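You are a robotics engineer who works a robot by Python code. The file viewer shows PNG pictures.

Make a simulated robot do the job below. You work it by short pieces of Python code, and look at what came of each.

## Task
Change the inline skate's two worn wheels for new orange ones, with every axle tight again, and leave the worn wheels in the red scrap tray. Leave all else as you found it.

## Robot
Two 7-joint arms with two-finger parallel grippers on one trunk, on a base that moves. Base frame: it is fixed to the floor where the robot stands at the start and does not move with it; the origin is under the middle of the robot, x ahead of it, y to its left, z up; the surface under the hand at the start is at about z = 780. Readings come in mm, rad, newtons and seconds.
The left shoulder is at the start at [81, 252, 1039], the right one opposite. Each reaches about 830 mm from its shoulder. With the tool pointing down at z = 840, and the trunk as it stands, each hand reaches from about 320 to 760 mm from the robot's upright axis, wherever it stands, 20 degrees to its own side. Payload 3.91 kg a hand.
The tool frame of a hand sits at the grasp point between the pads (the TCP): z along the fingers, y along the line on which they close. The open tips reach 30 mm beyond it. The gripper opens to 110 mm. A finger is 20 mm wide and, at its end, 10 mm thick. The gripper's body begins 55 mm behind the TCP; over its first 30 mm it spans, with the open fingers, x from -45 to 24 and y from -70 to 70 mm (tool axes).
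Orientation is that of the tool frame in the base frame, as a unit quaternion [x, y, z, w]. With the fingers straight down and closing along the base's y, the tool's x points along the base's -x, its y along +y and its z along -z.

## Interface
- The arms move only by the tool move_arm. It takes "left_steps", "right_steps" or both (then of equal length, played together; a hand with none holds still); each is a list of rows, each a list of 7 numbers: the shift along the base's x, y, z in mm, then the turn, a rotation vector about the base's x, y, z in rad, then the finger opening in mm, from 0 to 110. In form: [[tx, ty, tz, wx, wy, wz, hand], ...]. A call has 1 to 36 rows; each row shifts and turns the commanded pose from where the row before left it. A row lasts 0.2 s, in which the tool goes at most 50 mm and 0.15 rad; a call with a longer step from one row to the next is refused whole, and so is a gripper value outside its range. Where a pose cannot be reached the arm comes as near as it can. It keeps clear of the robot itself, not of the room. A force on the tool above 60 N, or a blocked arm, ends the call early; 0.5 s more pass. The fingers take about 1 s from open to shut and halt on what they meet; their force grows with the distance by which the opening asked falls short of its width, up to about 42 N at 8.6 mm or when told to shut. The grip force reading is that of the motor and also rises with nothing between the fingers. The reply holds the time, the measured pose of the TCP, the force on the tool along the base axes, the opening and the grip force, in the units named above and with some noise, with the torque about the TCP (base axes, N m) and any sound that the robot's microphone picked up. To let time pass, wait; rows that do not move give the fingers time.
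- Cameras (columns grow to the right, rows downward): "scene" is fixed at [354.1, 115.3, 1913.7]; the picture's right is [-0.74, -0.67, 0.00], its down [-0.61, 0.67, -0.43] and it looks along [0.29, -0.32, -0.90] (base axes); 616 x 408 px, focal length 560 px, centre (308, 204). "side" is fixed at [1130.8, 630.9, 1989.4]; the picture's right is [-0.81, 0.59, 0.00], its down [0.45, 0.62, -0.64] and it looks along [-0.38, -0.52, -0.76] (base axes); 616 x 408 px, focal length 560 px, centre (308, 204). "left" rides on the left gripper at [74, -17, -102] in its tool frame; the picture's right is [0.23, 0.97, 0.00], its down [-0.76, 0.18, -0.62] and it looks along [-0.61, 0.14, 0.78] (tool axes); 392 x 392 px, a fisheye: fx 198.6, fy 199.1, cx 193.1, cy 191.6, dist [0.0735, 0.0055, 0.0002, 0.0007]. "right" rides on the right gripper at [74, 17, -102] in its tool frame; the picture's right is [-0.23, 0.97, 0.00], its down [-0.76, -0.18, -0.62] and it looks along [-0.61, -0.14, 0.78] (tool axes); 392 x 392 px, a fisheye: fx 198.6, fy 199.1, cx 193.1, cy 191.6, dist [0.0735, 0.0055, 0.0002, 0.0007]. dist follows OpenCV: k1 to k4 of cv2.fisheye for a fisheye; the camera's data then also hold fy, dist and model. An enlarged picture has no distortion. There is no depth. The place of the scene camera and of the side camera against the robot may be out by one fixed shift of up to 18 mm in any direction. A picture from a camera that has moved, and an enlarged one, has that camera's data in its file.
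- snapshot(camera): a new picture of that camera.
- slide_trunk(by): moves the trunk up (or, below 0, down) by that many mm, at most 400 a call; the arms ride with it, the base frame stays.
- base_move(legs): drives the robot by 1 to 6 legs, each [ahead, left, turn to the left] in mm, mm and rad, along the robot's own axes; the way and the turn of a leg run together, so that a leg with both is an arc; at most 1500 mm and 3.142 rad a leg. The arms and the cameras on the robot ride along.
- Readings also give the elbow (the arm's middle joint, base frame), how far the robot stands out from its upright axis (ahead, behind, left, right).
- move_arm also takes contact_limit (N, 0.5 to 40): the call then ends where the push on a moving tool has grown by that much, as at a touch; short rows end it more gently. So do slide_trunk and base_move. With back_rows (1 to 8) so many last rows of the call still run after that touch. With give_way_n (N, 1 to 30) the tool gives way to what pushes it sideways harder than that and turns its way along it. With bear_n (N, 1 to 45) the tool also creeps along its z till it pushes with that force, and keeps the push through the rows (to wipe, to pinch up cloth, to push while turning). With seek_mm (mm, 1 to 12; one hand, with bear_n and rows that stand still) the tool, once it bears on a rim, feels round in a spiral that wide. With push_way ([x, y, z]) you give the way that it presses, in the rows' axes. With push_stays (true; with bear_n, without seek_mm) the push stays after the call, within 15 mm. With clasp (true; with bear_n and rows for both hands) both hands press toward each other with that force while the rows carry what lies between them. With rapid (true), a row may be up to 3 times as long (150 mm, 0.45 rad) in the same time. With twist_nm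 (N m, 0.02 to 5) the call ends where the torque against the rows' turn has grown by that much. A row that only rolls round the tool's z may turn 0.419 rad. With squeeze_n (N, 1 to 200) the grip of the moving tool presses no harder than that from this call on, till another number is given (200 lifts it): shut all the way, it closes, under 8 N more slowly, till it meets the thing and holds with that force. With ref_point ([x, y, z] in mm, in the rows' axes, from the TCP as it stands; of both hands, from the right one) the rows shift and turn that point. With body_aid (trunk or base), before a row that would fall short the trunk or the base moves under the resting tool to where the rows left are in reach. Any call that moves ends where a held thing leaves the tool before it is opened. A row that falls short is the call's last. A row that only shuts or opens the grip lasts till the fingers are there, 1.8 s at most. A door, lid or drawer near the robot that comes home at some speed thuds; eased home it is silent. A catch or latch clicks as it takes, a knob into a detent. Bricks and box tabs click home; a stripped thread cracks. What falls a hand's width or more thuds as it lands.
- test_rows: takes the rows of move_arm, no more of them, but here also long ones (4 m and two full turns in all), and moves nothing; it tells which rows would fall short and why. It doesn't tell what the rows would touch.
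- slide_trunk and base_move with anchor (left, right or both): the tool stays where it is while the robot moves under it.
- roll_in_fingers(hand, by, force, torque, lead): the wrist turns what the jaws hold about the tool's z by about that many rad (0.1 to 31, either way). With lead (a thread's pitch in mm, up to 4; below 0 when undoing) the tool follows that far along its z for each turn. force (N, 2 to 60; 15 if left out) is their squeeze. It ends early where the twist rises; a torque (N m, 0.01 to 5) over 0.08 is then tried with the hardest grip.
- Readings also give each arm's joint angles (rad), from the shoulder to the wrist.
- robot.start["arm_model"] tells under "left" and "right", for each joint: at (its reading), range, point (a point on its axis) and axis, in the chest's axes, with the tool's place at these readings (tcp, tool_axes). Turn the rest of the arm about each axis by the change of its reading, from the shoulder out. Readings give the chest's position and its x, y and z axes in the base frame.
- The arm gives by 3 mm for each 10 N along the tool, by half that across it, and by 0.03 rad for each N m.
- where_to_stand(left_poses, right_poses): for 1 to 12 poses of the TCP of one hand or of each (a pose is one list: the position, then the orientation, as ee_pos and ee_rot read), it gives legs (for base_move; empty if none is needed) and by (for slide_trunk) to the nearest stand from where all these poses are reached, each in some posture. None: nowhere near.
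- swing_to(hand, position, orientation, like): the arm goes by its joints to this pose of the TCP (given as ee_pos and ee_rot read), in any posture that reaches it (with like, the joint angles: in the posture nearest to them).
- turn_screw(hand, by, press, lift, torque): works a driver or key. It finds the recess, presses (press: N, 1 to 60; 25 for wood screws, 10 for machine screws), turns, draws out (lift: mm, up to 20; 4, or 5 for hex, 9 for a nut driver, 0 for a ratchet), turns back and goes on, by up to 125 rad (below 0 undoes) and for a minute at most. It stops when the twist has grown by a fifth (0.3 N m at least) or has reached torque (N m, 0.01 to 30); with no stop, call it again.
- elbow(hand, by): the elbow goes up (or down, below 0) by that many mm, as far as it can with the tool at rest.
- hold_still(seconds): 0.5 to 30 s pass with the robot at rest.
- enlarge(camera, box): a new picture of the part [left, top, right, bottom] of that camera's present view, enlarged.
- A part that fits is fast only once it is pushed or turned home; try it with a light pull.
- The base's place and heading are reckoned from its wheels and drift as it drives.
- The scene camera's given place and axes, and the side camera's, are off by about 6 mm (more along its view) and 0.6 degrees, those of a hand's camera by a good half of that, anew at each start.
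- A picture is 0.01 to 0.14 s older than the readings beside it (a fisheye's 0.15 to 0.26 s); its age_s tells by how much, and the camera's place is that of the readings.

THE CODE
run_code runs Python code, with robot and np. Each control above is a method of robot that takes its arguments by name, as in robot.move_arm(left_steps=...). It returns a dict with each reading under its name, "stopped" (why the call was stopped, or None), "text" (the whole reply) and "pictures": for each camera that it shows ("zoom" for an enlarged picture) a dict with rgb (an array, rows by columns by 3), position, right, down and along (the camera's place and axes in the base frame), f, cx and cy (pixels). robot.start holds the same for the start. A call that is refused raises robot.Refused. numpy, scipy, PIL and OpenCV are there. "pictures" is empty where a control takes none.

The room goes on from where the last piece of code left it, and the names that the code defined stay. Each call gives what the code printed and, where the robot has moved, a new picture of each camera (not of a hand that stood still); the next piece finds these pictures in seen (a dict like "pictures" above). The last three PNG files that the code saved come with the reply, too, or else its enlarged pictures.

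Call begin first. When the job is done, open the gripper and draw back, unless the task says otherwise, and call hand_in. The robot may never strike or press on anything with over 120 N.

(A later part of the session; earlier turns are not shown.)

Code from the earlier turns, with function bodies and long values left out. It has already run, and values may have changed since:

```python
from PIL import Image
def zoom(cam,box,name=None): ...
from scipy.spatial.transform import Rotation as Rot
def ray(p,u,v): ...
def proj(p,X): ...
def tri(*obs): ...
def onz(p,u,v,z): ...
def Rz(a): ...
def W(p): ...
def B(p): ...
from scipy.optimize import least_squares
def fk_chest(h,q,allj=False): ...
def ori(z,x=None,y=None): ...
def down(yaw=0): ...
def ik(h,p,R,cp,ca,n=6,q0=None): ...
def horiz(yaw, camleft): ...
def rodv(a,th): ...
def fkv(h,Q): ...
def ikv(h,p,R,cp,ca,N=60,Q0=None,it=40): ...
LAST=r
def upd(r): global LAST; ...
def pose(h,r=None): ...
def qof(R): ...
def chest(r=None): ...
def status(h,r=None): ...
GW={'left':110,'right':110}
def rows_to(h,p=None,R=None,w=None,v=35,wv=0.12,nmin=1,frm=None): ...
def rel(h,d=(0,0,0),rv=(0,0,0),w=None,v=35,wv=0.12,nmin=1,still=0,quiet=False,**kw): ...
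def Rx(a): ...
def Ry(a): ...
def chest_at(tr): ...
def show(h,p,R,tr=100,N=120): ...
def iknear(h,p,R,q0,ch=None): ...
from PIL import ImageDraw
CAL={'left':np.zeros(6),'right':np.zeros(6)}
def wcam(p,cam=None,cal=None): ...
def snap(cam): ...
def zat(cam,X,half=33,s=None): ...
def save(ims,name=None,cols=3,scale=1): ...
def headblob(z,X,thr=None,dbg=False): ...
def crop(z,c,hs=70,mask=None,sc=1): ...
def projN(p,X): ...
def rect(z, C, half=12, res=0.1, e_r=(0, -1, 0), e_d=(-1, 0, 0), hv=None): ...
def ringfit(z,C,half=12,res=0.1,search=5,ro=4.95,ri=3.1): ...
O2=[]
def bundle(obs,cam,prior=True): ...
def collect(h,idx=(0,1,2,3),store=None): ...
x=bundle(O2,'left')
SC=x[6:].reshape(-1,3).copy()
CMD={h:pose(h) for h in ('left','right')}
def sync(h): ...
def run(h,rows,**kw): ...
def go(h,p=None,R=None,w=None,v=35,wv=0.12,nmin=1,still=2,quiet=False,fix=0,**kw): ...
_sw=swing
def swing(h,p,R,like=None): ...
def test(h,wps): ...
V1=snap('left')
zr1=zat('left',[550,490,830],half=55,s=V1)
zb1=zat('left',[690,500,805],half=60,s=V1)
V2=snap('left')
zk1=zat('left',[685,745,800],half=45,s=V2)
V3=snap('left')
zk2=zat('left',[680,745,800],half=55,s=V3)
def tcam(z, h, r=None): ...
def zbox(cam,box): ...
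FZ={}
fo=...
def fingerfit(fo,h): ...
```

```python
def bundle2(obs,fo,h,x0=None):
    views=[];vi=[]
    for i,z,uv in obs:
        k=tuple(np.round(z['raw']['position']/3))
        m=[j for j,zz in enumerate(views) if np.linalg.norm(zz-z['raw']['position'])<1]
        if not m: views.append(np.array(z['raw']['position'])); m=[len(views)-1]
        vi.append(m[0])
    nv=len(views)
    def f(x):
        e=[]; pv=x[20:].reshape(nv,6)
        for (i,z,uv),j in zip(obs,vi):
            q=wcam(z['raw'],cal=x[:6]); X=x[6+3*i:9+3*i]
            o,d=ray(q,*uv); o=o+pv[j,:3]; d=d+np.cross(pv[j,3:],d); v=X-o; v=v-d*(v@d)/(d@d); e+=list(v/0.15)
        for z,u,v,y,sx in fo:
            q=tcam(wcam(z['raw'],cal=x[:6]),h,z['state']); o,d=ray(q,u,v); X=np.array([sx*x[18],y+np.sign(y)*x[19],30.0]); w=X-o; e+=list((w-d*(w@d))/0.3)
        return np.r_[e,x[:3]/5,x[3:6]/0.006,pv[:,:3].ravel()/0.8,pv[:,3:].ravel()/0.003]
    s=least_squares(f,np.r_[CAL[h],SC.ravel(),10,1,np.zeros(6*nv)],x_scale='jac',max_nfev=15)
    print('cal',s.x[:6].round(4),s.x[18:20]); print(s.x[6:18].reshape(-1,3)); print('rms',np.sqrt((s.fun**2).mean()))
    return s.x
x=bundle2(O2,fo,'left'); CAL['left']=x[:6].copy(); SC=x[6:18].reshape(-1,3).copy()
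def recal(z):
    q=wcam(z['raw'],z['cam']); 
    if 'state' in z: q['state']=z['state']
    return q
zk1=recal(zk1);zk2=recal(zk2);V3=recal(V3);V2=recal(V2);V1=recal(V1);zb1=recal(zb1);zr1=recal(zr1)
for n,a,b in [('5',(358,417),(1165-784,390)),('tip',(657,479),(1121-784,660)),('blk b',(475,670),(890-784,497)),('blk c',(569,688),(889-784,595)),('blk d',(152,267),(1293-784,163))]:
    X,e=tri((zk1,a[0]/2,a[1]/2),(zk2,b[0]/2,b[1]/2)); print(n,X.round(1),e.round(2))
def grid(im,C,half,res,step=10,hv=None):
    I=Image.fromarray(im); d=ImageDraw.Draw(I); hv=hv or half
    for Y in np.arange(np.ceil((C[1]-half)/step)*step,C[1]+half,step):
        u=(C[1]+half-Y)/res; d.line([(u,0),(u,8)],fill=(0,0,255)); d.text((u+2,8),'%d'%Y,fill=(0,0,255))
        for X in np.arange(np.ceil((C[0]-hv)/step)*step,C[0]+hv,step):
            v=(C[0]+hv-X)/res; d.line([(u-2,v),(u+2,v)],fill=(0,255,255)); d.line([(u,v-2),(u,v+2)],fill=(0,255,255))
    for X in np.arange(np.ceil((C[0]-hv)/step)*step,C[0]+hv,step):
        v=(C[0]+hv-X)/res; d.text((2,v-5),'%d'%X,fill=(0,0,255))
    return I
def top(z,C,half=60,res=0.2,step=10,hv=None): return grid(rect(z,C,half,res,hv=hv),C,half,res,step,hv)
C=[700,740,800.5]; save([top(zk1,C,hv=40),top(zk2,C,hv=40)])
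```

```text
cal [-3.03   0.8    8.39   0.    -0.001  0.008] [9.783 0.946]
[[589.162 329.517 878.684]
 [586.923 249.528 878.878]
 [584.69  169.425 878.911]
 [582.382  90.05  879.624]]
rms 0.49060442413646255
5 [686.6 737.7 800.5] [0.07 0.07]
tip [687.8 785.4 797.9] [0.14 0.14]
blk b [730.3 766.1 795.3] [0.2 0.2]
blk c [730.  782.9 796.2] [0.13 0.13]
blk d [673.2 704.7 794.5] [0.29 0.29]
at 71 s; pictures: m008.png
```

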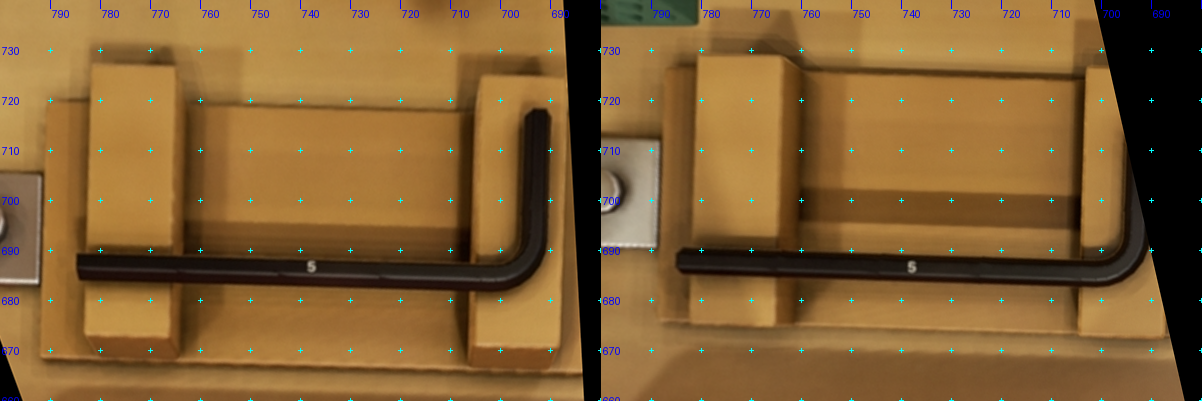

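```python
go('left',w=30,still=2,quiet=True)
sync('right')
go('right',[580,150,1050],down(0))
O3=[]
def collect(h,idx=(0,1,2,3),store=None,search=5):
    s=snap(h); out=[]
    for i in idx:
        u,v=proj(s,SC[i])
        if not(40<u<352 and 35<v<185): continue
        z=zat(h,SC[i],s=s,half=28)
        X,uv,im,sc=ringfit(z,SC[i],half=search+6,search=search)
        if sc<0.45: print('weak',i,sc); continue
        store.append((i,z,uv)); out.append(im); print('   ',i,(X-SC[i]).round(2)[:2],round(sc,2))
    return out
ims=collect('right',store=O3,search=10)
for p,R in [([585,210,950],down(0)),([590,170,945],down(0.8)),([590,170,945],down(-0.8)),([575,200,975],Ry(-0.4)@down(0)),([590,150,975],Rx(0.4)@down(0)),([590,290,945],down(0))]:
    go('right',p,R,still=4); ims+=collect('right',store=O3,search=10)
save(ims,cols=7,scale=0.5)
GZ={}
GZ[110]=(zbox('right',[75,150,145,220]),zbox('right',[245,118,315,188]))
go('right',w=60,still=5)
GZ[60]=(zbox('right',[110,140,180,210]),zbox('right',[210,120,280,190]))
go('right',w=20,still=5)
GZ[20]=(zbox('right',[150,120,240,210]),)
save([GZ[110][0],GZ[110][1],GZ[60][0],GZ[60][1],GZ[20][0]])
```

```text
right p [ 577.7  150.1 1050.1] z [ 0.001 -0.002 -1.   ] x [-1.    -0.007 -0.001] F [ 0.4  0.4 -0.3] M [-0.04 -0.01 -0.03] w 110.0 gf 0.0 q [ 2.14  0.52 -1.44  1.79  1.72 -1.74  1.26] stop: None
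    0 [ 3.02 -4.82] 0.89
    1 [ 2.95 -3.77] 0.91
    2 [ 3.   -2.77] 0.95
    3 [ 2.9  -2.65] 0.94
right p [583.3 208.1 948.6] z [ 0.001 -0.002 -1.   ] x [-1.    -0.007 -0.001] F [-0.3 -0.4  0.5] M [-0.01 -0.01 -0.02] w 110.0 gf 0.1 q [ 1.98  0.36 -1.55  1.71  1.53 -1.59  1.32] stop: None
    0 [ 2.93 -4.65] 0.88
    1 [ 3.1 -3.4] 0.93
    2 [ 3.05 -2.7 ] 0.92
    3 [ 3.48 -2.95] 0.89
right p [590.4 169.3 945.1] z [-0.005 -0.003 -1.   ] x [-0.692 -0.722  0.006] F [-0.2  0.2  0.3] M [0.   0.02 0.01] w 110.0 gf 0.1 q [ 1.99  0.46 -1.57  1.75  1.55 -1.57  0.46] stop: None
    1 [ 5.38 -3.07] 0.86
    2 [ 5.25 -1.52] 0.89
    3 [ 4.93 -0.87] 0.95
right p [590.3 168.8 944.8] z [-0.005  0.006 -1.   ] x [-0.701  0.713  0.007] F [-0.8  1.   0.5] M [ 0.02 -0.    0.  ] w 110.0 gf 0.1 q [ 1.97  0.47 -1.55  1.75  1.53 -1.57  2.05] stop: None
    1 [ 0.4  -3.72] 0.95
    2 [ 0.68 -2.7 ] 0.95
right p [574.1 200.1 975.4] z [ 0.387  0.001 -0.922] x [-0.922 -0.009 -0.387] F [ 0.1  0.2 -0.3] M [ 0.03  0.02 -0.02] w 110.0 gf 0.1 q [ 2.09  0.44 -1.64  2.04  1.22 -1.51  1.59] stop: None
    0 [ 4.02 -2.95] 0.8
    1 [ 4.   -2.12] 0.88
    2 [ 3.58 -1.75] 0.88
    3 [ 3.55 -2.1 ] 0.88
right p [591.1 148.4 976.4] z [-0.006  0.394 -0.919] x [-1.    -0.004  0.005] F [0.3 0.6 0.2] M [-0.01  0.04 -0.01] w 110.0 gf 0.1 q [ 1.92  0.71 -1.43  1.85  1.7  -1.3   1.08] stop: None
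    0 [ 2.7  -6.57] 0.86
    1 [ 3.05 -4.45] 0.87
    2 [ 3.18 -2.62] 0.93
    3 [ 3.27 -1.85] 0.94
right p [589.9 289.  945.2] z [-0.     0.004 -1.   ] x [-1.    -0.003  0.   ] F [-0.3 -0.2  0.4] M [-0.02  0.01 -0.02] w 110.0 gf 0.1 q [ 2.03  0.13 -1.62  1.51  1.59 -1.52  1.35] stop: None
    0 [ 3.58 -3.57] 0.93
    1 [ 3.8  -2.92] 0.94
    2 [ 4.2  -3.45] 0.9
right p [589.8 288.9 945.1] z [-0.001  0.006 -1.   ] x [-1.    -0.003  0.001] F [-0.4  0.4  0. ] M [0.   0.   0.01] w 59.9 gf 0.0 q [ 2.03  0.13 -1.62  1.51  1.59 -1.52  1.35] stop: None
right p [589.7 288.9 945.1] z [-0.001  0.006 -1.   ] x [-1.    -0.003  0.001] F [-0.   0.5 -0.1] M [ 0.    0.   -0.01] w 20.1 gf 0.1 q [ 2.03  0.13 -1.62  1.51  1.59 -1.52  1.35] stop: None
at 92 s; pictures: scene, right, left, side, m009.png, m010.png
```

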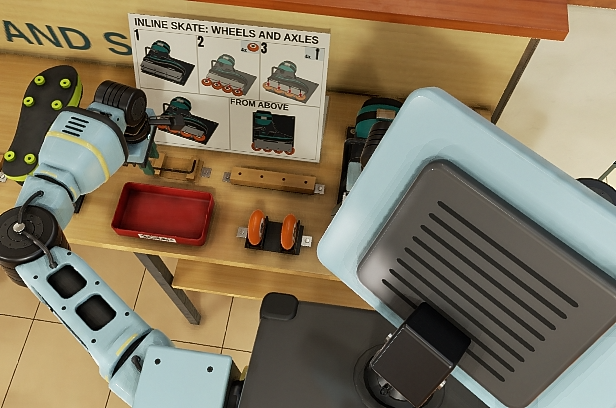

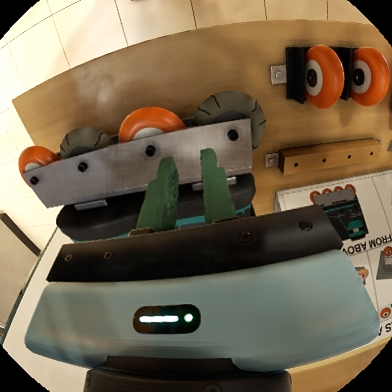

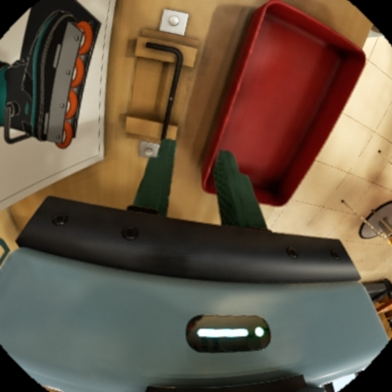

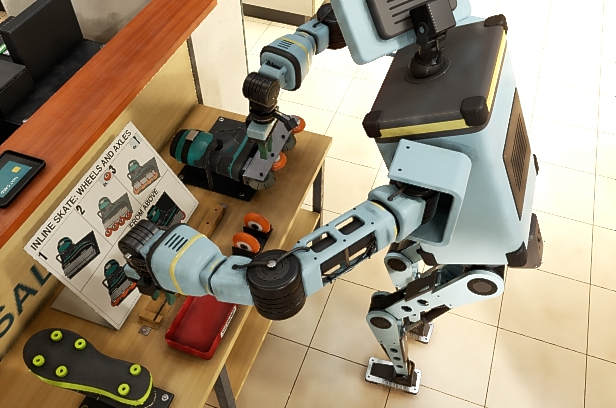

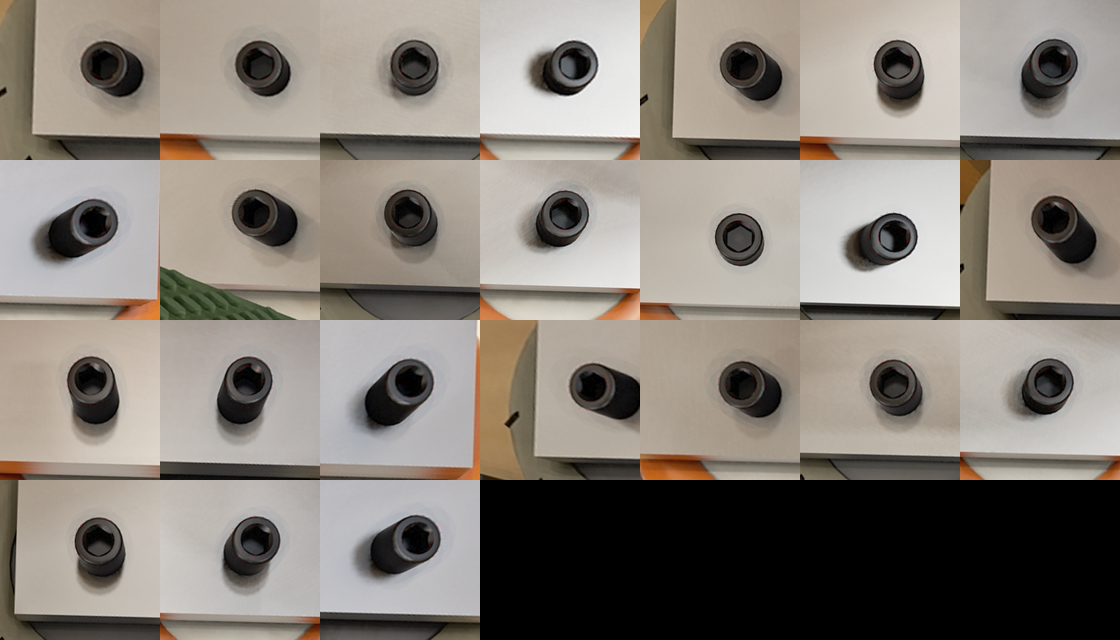

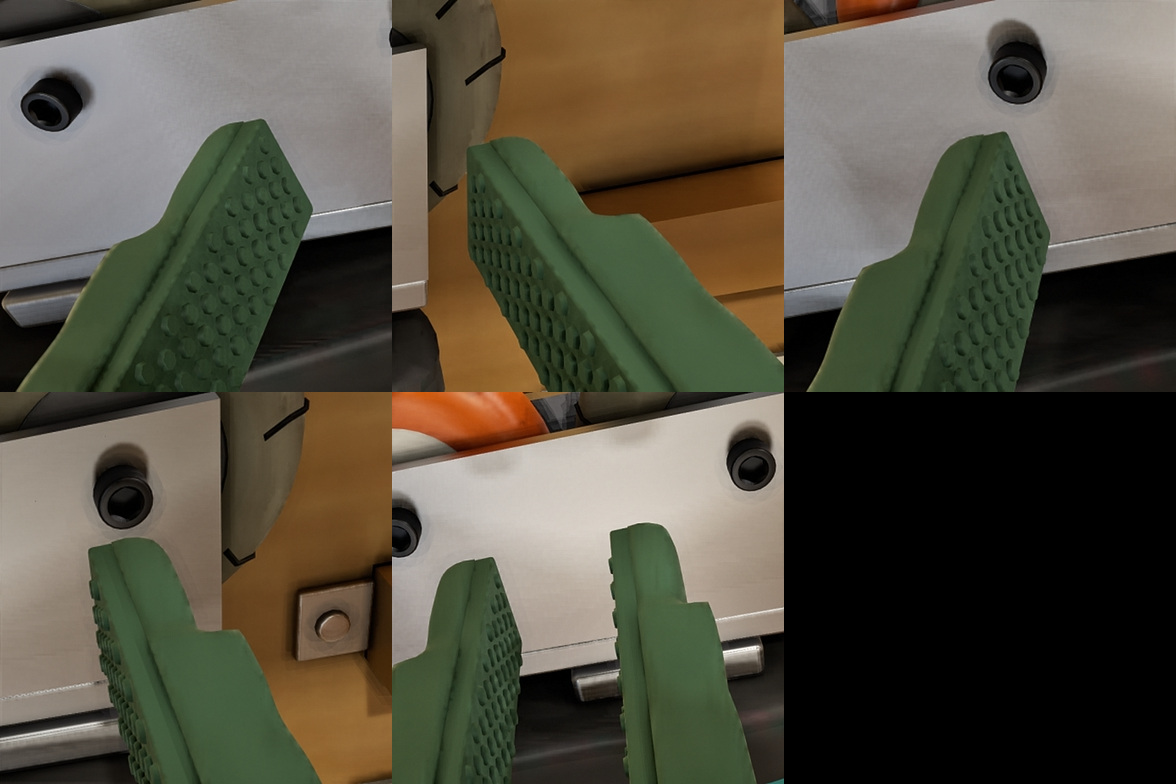

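```python
go_=[(GZ[110][0],263,119,-55,1),(GZ[110][0],313,210,-55,-1),(GZ[110][1],76,146,55,1),(GZ[110][1],77,255,55,-1),(GZ[60][0],222,131,-29.95,1),(GZ[60][0],266,237,-29.95,-1),(GZ[60][1],88,156,29.95,1),(GZ[20][0],101,165,-10.05,1),(GZ[20][0],218,138,10.05,1)]
SCL=SC.copy()
x=bundle2(O3,go_,'right'); CAL['right']=x[:6].copy(); SCR=x[6:18].reshape(-1,3).copy()
print(SCR-SCL)
# side profile of the heads
ims=[]
for k in (13,17,8,16):
    i,z,uv=O3[k]; z=recal(z); C=onz(z,uv[0],uv[1],SCR[i][2]); d=C-z['position']; d[2]=0; d/=np.linalg.norm(d); er=np.cross(d,[0,0,1])
    im=Image.fromarray(rect(z,C+[0,0,-3],half=14,res=0.07,e_r=er,e_d=(0,0,-1))); dr=ImageDraw.Draw(im)
    for hh in (0,6,8,10):
        P=np.array([C+[5*np.cos(t),5*np.sin(t),-hh] for t in np.linspace(0,2*np.pi,40)])
        for X in P:
            o=z['position']; dd=X-o; X2=o+dd*((C-o)@d)/(dd@d); u=((X2-C)@er+14)/0.07; v=(-(X2[2]-C[2]+3)+14)/0.07
            dr.point((u,v),fill={0:(255,0,0),6:(0,255,0),8:(255,255,0),10:(0,200,255)}[hh])
    ims.append(im)
save(ims,cols=4)
```

```text
cal [ 2.634 -1.698 -3.001  0.002  0.005  0.005] [9.793 0.707]
[[590.97  331.1   877.879]
 [588.615 251.142 877.972]
 [586.113 171.023 878.17 ]
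 [583.575  91.277 878.987]]
rms 0.3726298853349832
[[ 1.808  1.583 -0.805]
 [ 1.692  1.614 -0.906]
 [ 1.423  1.599 -0.741]
 [ 1.193  1.227 -0.637]]
at 92 s; pictures: m011.png
```

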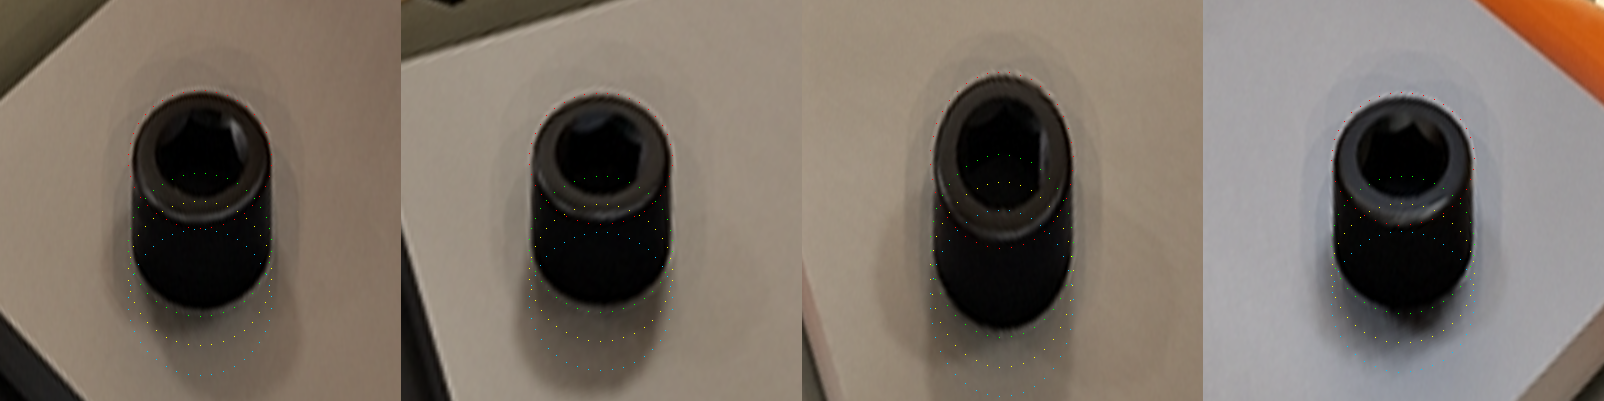

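```python
go('right',[540,60,1060],down(0),w=30)
RK=down(np.pi/2-0.023)
go('left',[686.9,748,850],RK,w=26,still=3,fix=1)
s=snap('left'); z=zat('left',[688,738,798],half=60,s=s); zk3=z
save([z,top(z,[695,740,798],half=60,hv=39)])
```

```text
right p [ 539.    59.9 1060.6] z [-0.005 -0.003 -1.   ] x [-1.    -0.004  0.005] F [-1.1 -0.1 -0.7] M [-0.    0.01 -0.03] w 30.0 gf 0.0 q [ 2.2   0.81 -1.48  2.    1.79 -1.72  1.19] stop: None
left p [686.4 747.3 849.9] z [-0.005  0.004 -1.   ] x [-0.022 -1.    -0.004] F [-0.3 -0.1 -0.1] M [-0.04  0.01  0.  ] w 26.1 gf 0.0 q [ 1.9   0.97 -1.74  1.13  1.62 -1.31  1.74] stop: None
at 96 s; pictures: scene, right, left, side, m012.png
```

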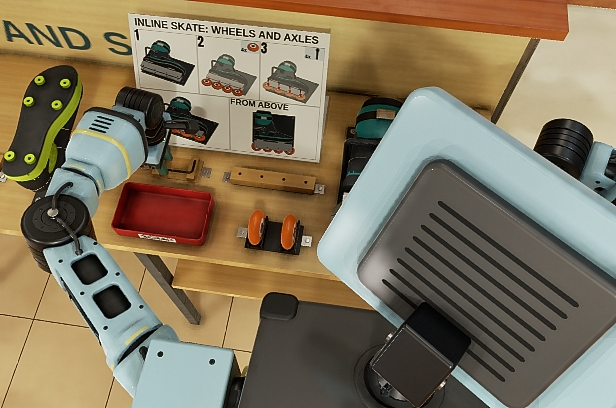

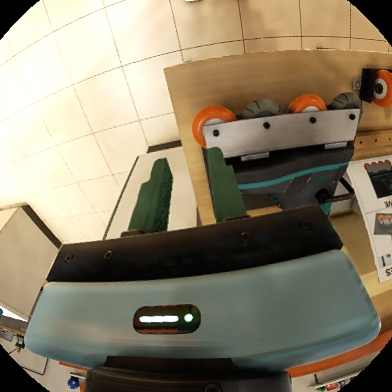

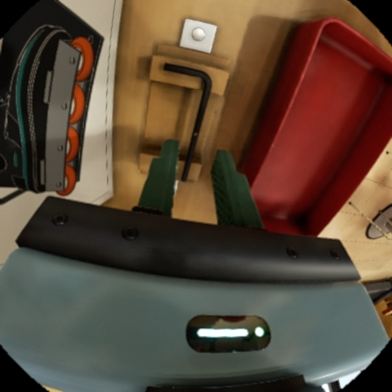

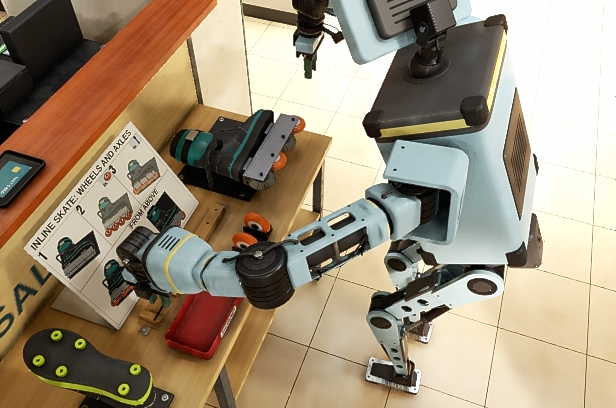

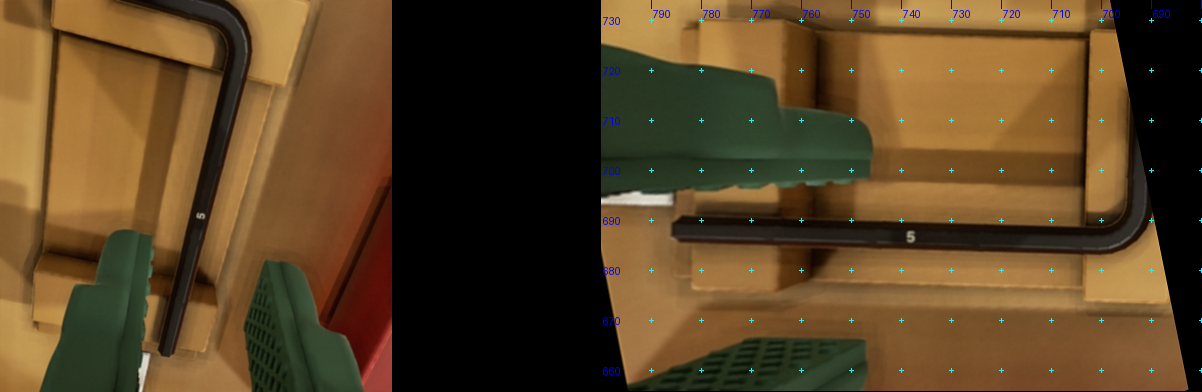

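```python
go('left',[687.2,748,818],RK,w=20,v=10,contact_limit=5)
KEYPICK=pose('left')
go('left',w=0,still=3,squeeze_n=20)
KEYPICK=pose('left')
z=zbox('left',[130,50,260,180]); zk4=z
save([z],scale=2)
```

```text
left p [686.3 748.1 817.6] z [-0.001 -0.002 -1.   ] x [-0.022 -1.     0.002] F [-0.1 -0.4 -0.1] M [0. 0. 0.] w 20.0 gf 0.0 q [ 1.83  0.94 -1.73  1.08  1.62 -1.25  1.71] stop: None
left p [686.  748.2 817.6] z [-0.001 -0.002 -1.   ] x [-0.022 -1.     0.002] F [ 0.7  0.1 -0.8] M [ 0.02 -0.02  0.  ] w 4.7 gf 22.2 q [ 1.83  0.94 -1.73  1.08  1.62 -1.25  1.71] stop: None
at 100 s; pictures: scene, left, side, m013.png
```

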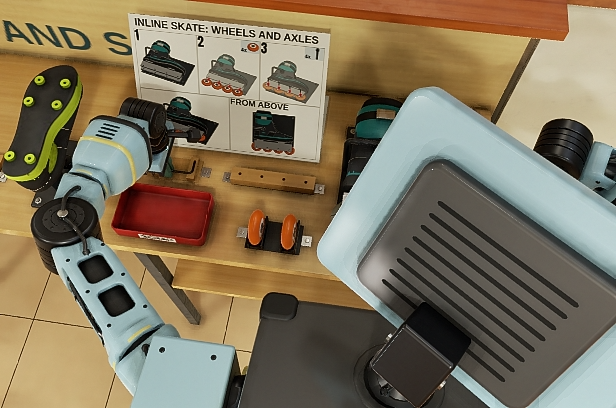

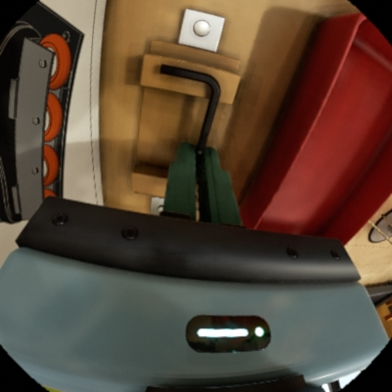

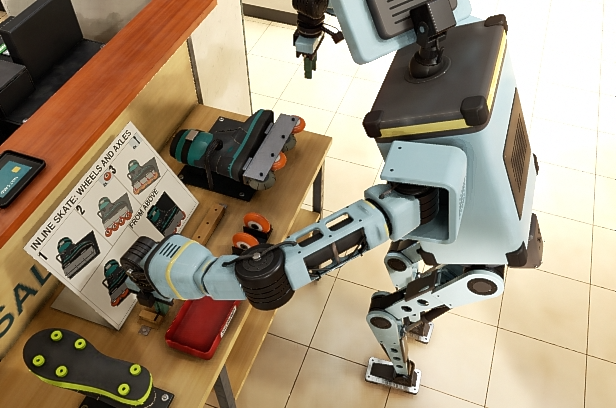

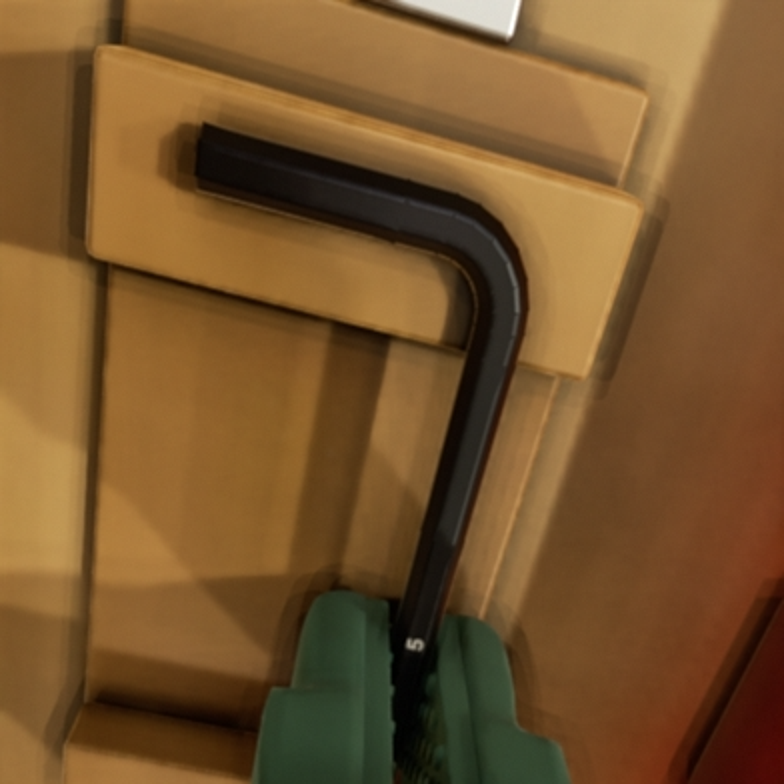

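```python
go('left',[686,748,860],RK,v=15,still=0,quiet=True)
go('left',[620,680,960],RK)
RL=Rx(-np.pi/4)@down(np.pi/2); PL=np.array([550,330,1040.])
RR=Rx(np.pi/4)@down(0); 
PRg=PL+RL@np.array([48,0,19.6]); PRa=PL+RL@np.array([48+90,0,19.6])
print(PRg,PRa,RR[:,2],-RL[:,0])
test('left',[([560,480,1040],RK),(PL,RL)]); test('right',[(PRa,RR),(PRg,RR)])
```

```text
left p [620.8 679.1 960.3] z [-0.001 -0.002 -1.   ] x [-0.022 -1.     0.002] F [ 0.2 -0.4 -1. ] M [-0.03  0.01  0.  ] w 4.7 gf 22.3 q [ 2.12  1.16 -1.69  1.67  1.61 -1.53  2.08] stop: None
[ 550.     282.2   1060.082] [ 550.     218.56  1123.721] [ 0.     0.707 -0.707] [ 0.     0.707 -0.707]
every row is in reach
every row is in reach
at 103 s; pictures: scene, left, side
```

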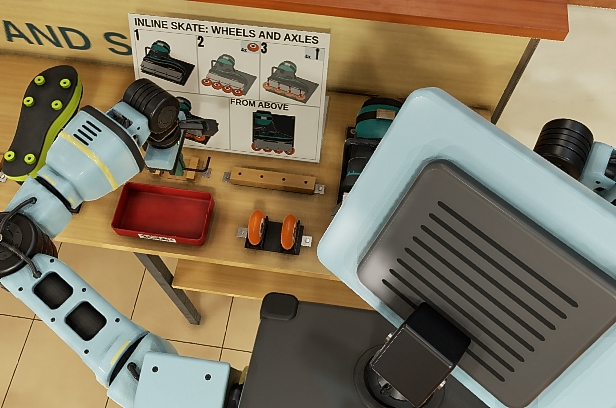

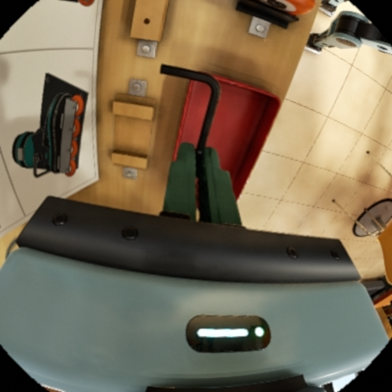

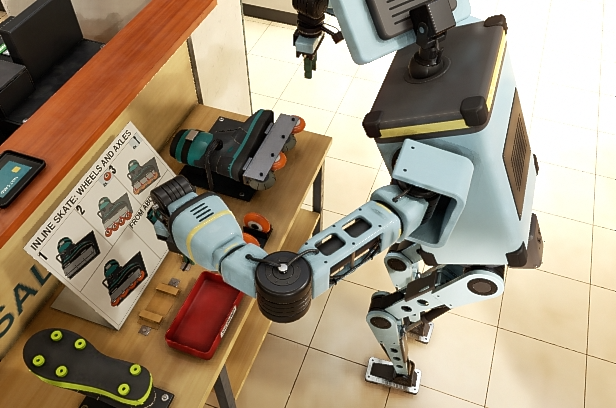

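```python
go('left',[560,480,1040],RK,still=0,quiet=True); go('left',PL,RL,fix=1)
go('right',PL+RL@np.array([48+70,0,19.6]),RR,w=24,still=3,fix=1)
zl=zbox('left',[130,40,260,170]); zr=zat('right',PL+RL@np.array([15,0,19.6]),half=60)
save([zl,zr],scale=2)
```

```text
left p [ 550.8  329.8 1039.5] z [-0.002 -0.704 -0.711] x [ 0.001 -0.711  0.704] F [-0.4  0.1 -0.6] M [-0.02 -0.02  0.  ] w 4.7 gf 22.5 q [ 1.94  0.84 -1.38  2.06  1.86 -0.98  2.74] stop: None
right p [ 550.9  233.9 1109.6] z [-0.005  0.707 -0.707] x [-1.    -0.004  0.002] F [-0.2 -0.1  0.5] M [-0.02  0.05 -0.02] w 24.2 gf 0.1 q [ 2.    0.66 -1.23  1.95  1.91 -1.13  1.25] stop: None
at 110 s; pictures: scene, right, left, side, m014.png
```

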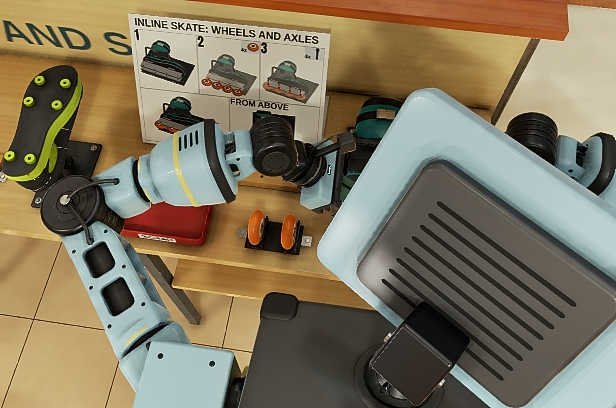

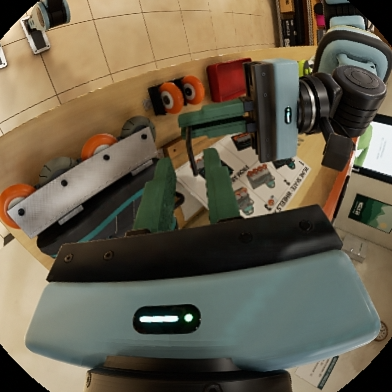

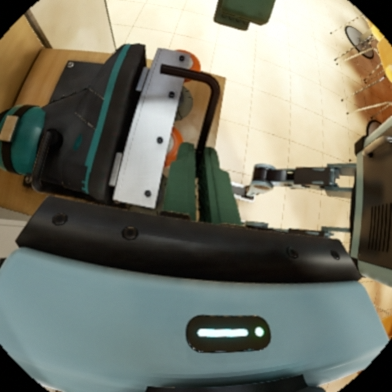

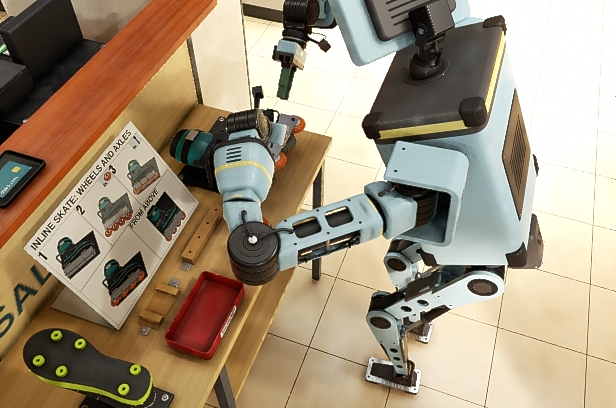

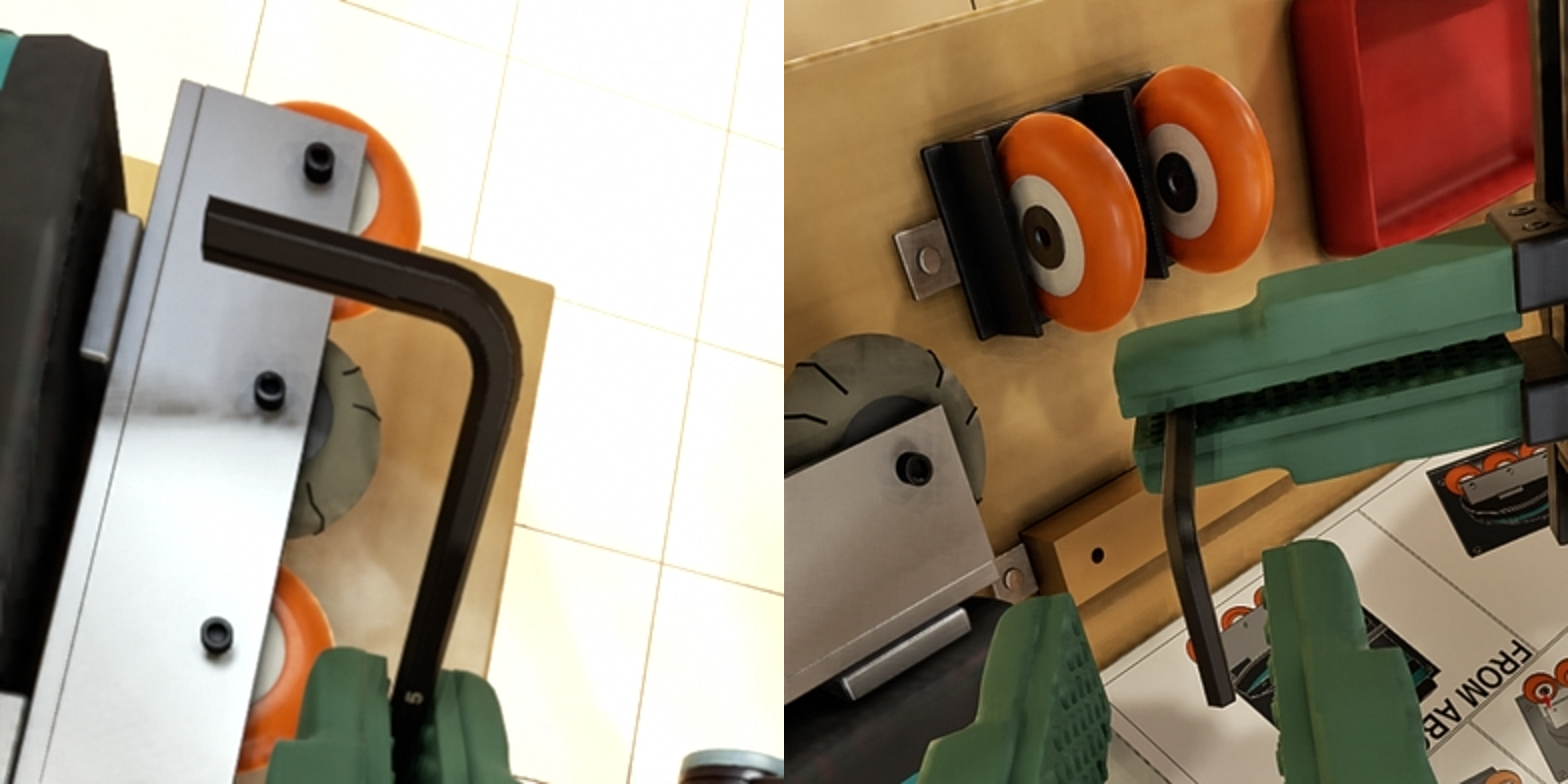

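```python
def overlay(z,curves,sc=2,col=(255,0,255)):
    I=Image.fromarray(z['rgb']).resize((z['rgb'].shape[1]*sc,z['rgb'].shape[0]*sc),Image.BICUBIC); d=ImageDraw.Draw(I)
    for c in curves:
        uv=projN(z,np.array(c,float))*sc
        for u,v in uv: d.ellipse([u-1,v-1,u+1,v+1],fill=col)
    return I
def keycurve(L=92.4,S=33.3,r=8):
    # origin at the corner of the centre lines; +z to the long tip, -x along the short leg
    a=[[0,0,t] for t in np.linspace(r,L,22)]+[[-r+r*np.cos(t),0,r-r*np.sin(t)] for t in np.linspace(0,np.pi/2,5)]+[[-t,0,0] for t in np.linspace(r,S,8)]
    return np.array(a)
pL,RLm=pose('left')
Kl=np.column_stack([[0,1,0],[0,0,-1],[-1,0,0]]).astype(float); print(np.linalg.det(Kl))
kc=pL+(np.array([55,0,19.6])+keycurve()@Kl.T)@RLm.T
save([overlay(zl,[kc]),overlay(zr,[kc])])
pR,RRm=pose('right'); print(RRm.T@(kc[21]-pR),RRm.T@(kc[0]-pR),RRm.T@(kc[-1]-pR))
```

```text
1.0
[ -0.584  -1.038 155.17 ] [-0.325 -1.452 70.772] [-33.6    -1.629  62.67 ]
at 110 s; pictures: m015.png
```

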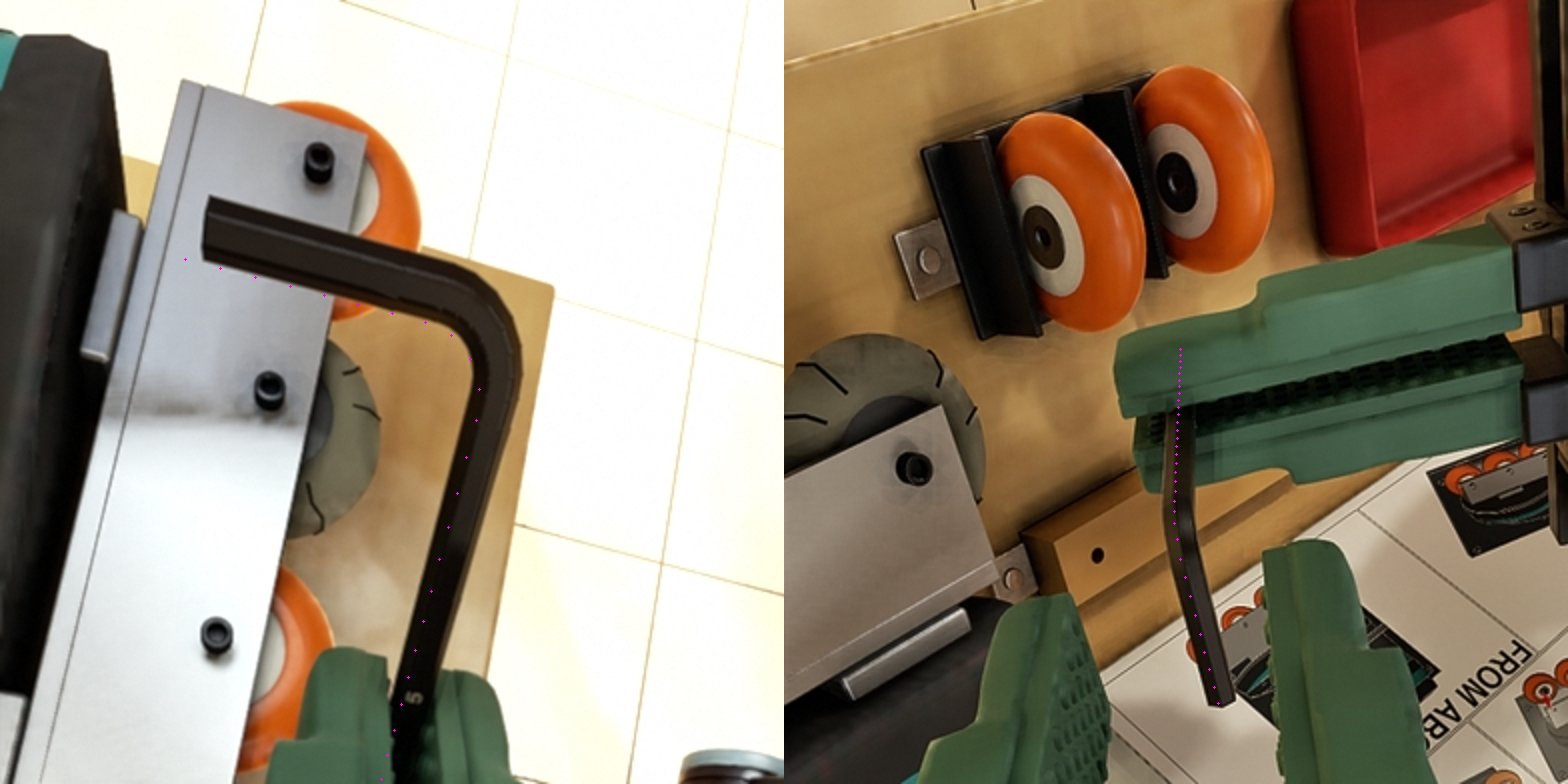

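```python
go('right',PL+RL@np.array([54,0.7,19.0]),RR,w=24,v=12,still=3,contact_limit=6)
zl=zbox('left',[130,40,260,170]); zr=zbox('right',[140,90,250,200])
pL,RLm=pose('left'); pR,RRm=pose('right')
kc=pL+(np.array([55,0,19.6])+keycurve()@Kl.T)@RLm.T
ax=pR+np.array([[0,0,t] for t in np.arange(-20,95,3)])@RRm.T
I1=overlay(zl,[ax],col=(0,255,255)); I2=overlay(zr,[ax],col=(0,255,255))
save([I1,I2])
```

```text
right p [ 549.9  279.1 1065. ] z [-0.007  0.707 -0.707] x [-1.    -0.007  0.003] F [ 0.4 -0.3  0.6] M [ 0.01 -0.03 -0.04] w 24.2 gf 0.0 q [ 1.96  0.56 -1.33  1.94  1.78 -1.02  1.31] stop: None
at 113 s; pictures: scene, right, side, m016.png
```

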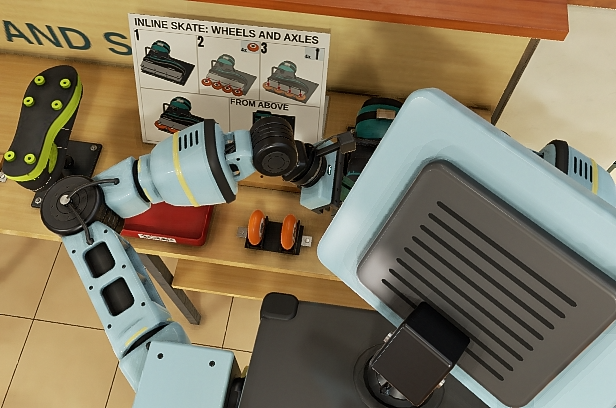

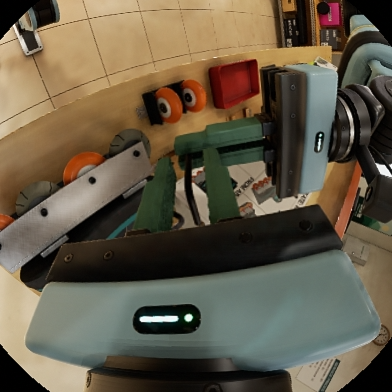

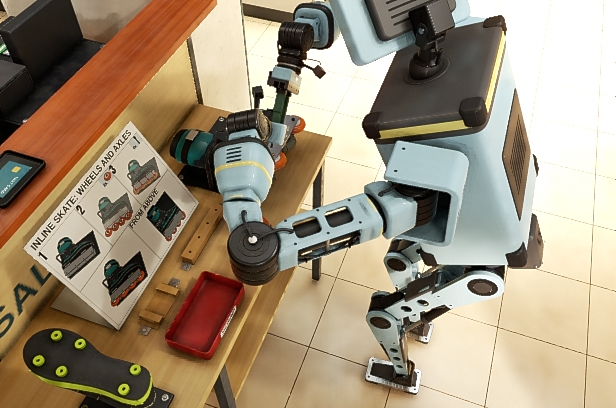

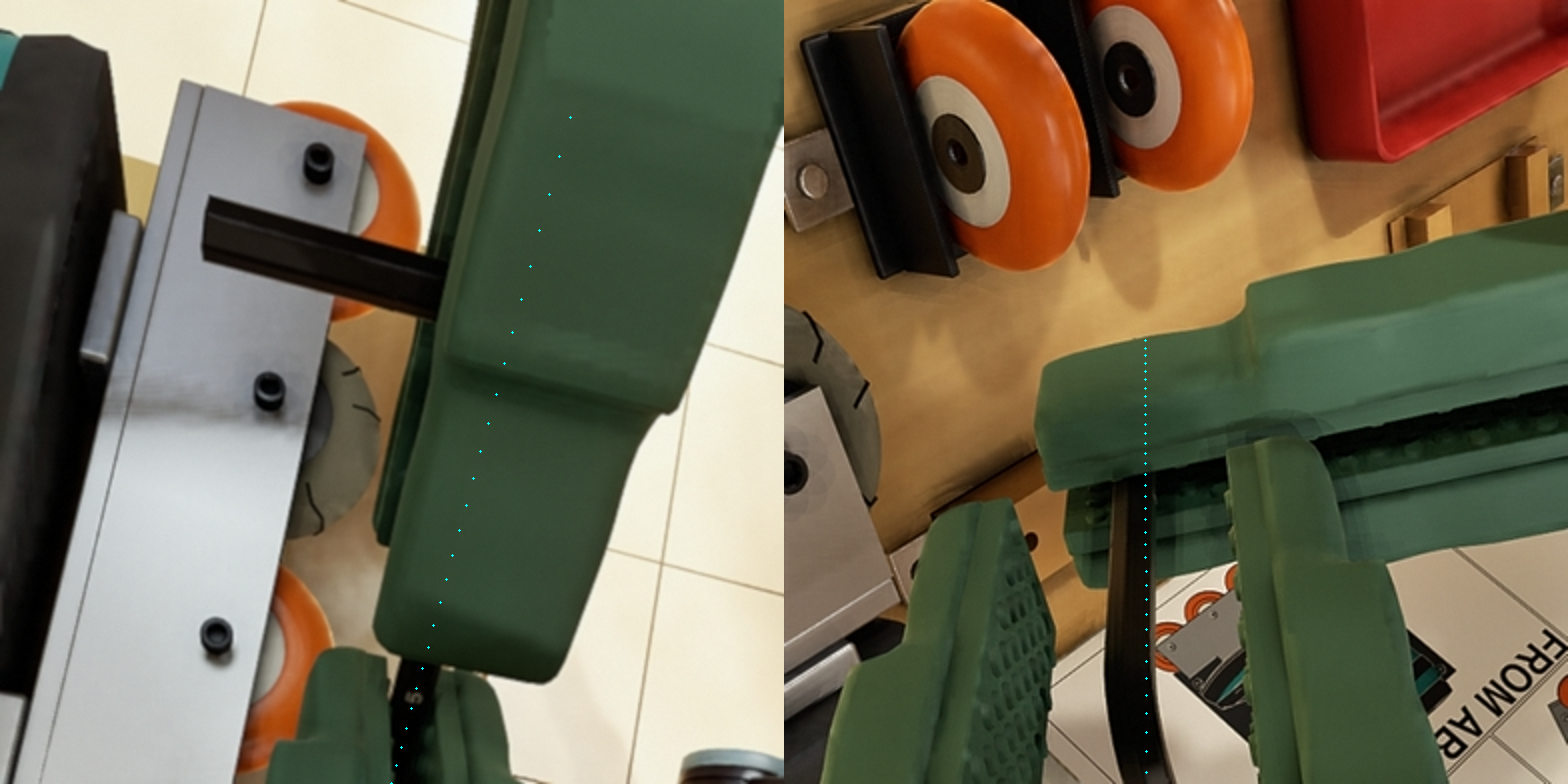

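```python
print(zr['f'])
rel('right',RRm@np.array([0,-1.7,5]),v=3,still=2,contact_limit=6)
go('right',w=0,still=3,squeeze_n=200); status('left')
HO={'left':pose('left'),'right':pose('right')}
zr=zbox('right',[140,90,250,200]); zl=zbox('left',[130,40,260,170])
save([zl,zr])
```

```text
645.2
right p [ 548.   280.3 1060.3] z [-0.004  0.706 -0.708] x [-1.    -0.004  0.001] F [ 0.4 -0.1  0.1] M [0.02 0.01 0.03] w 24.2 gf 0.1 q [ 1.95  0.56 -1.33  1.94  1.77 -1.01  1.32] stop: None
right p [ 550.2  280.2 1059.1] z [-0.005  0.711 -0.703] x [-1.    -0.005  0.002] F [1.2 0.4 1.5] M [ 0.1  -0.05 -0.04] w 4.4 gf 41.9 q [ 1.95  0.55 -1.33  1.94  1.77 -1.01  1.31] stop: None
left p [ 550.7  329.7 1039. ] z [-0.002 -0.704 -0.711] x [ 0.001 -0.711  0.704] F [-1.5 -2.4 -1. ] M [-0.01 -0.   -0.02] w 4.7 gf 22.2 q [ 1.94  0.84 -1.38  2.06  1.86 -0.98  2.74] stop: None
at 116 s; pictures: scene, right, side, m017.png
```

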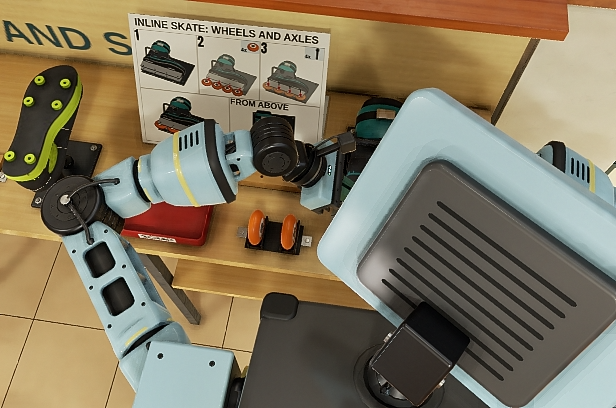

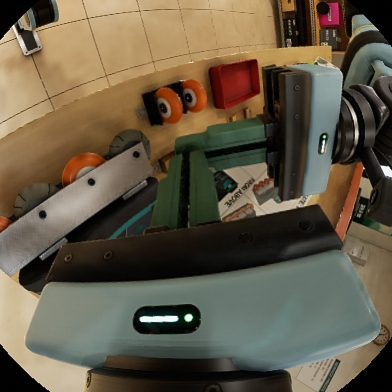

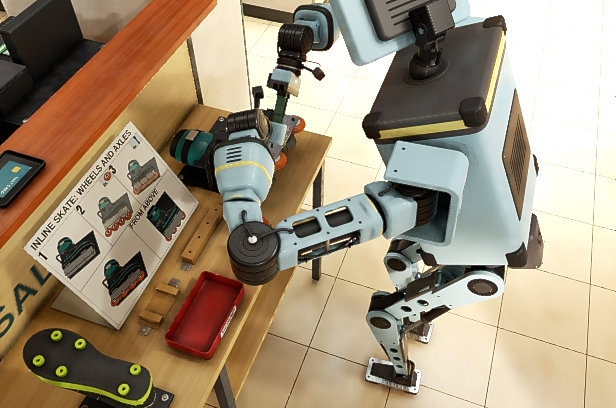

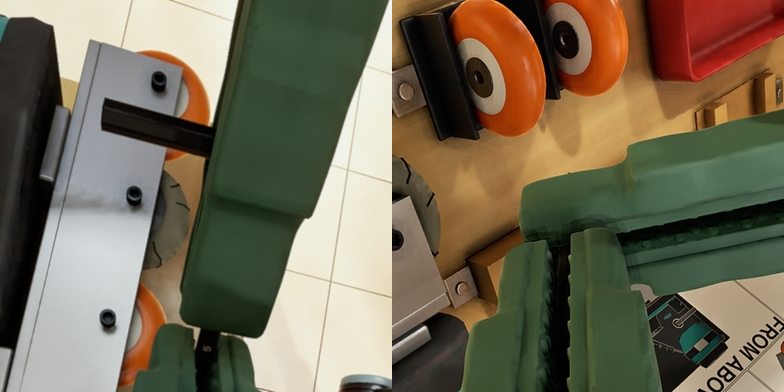

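```python
go('left',w=40,still=3)
rel('left',RL@np.array([0,0,-35]),v=12,still=3)
pR,RRm=pose('right')
tipw=pR+RRm@np.array([0,0,86])
zl=zat('left',pR+RRm@np.array([0,0,50]),half=62); zr=zat('right',pR+RRm@np.array([0,0,60]),half=33)
ax=pR+np.array([[0,0,t] for t in np.arange(30,95,5)])@RRm.T
save([overlay(zl,[ax],col=(0,255,255)),overlay(zr,[ax],col=(0,255,255))])
```

```text
left p [ 550.7  329.7 1039. ] z [-0.002 -0.704 -0.711] x [ 0.001 -0.711  0.704] F [ 0.1  0.1 -0.8] M [ 0.02 -0.02  0.01] w 39.6 gf 0.0 q [ 1.94  0.84 -1.38  2.06  1.86 -0.98  2.74] stop: None
left p [ 552.8  354.  1065.8] z [-0.002 -0.704 -0.711] x [ 0.001 -0.711  0.704] F [-0.1 -0.2  0.1] M [ 0.01 -0.01  0.  ] w 39.6 gf 0.0 q [ 1.96  0.89 -1.32  2.05  1.95 -1.04  2.7 ] stop: None
at 119 s; pictures: scene, left, side, m018.png
```

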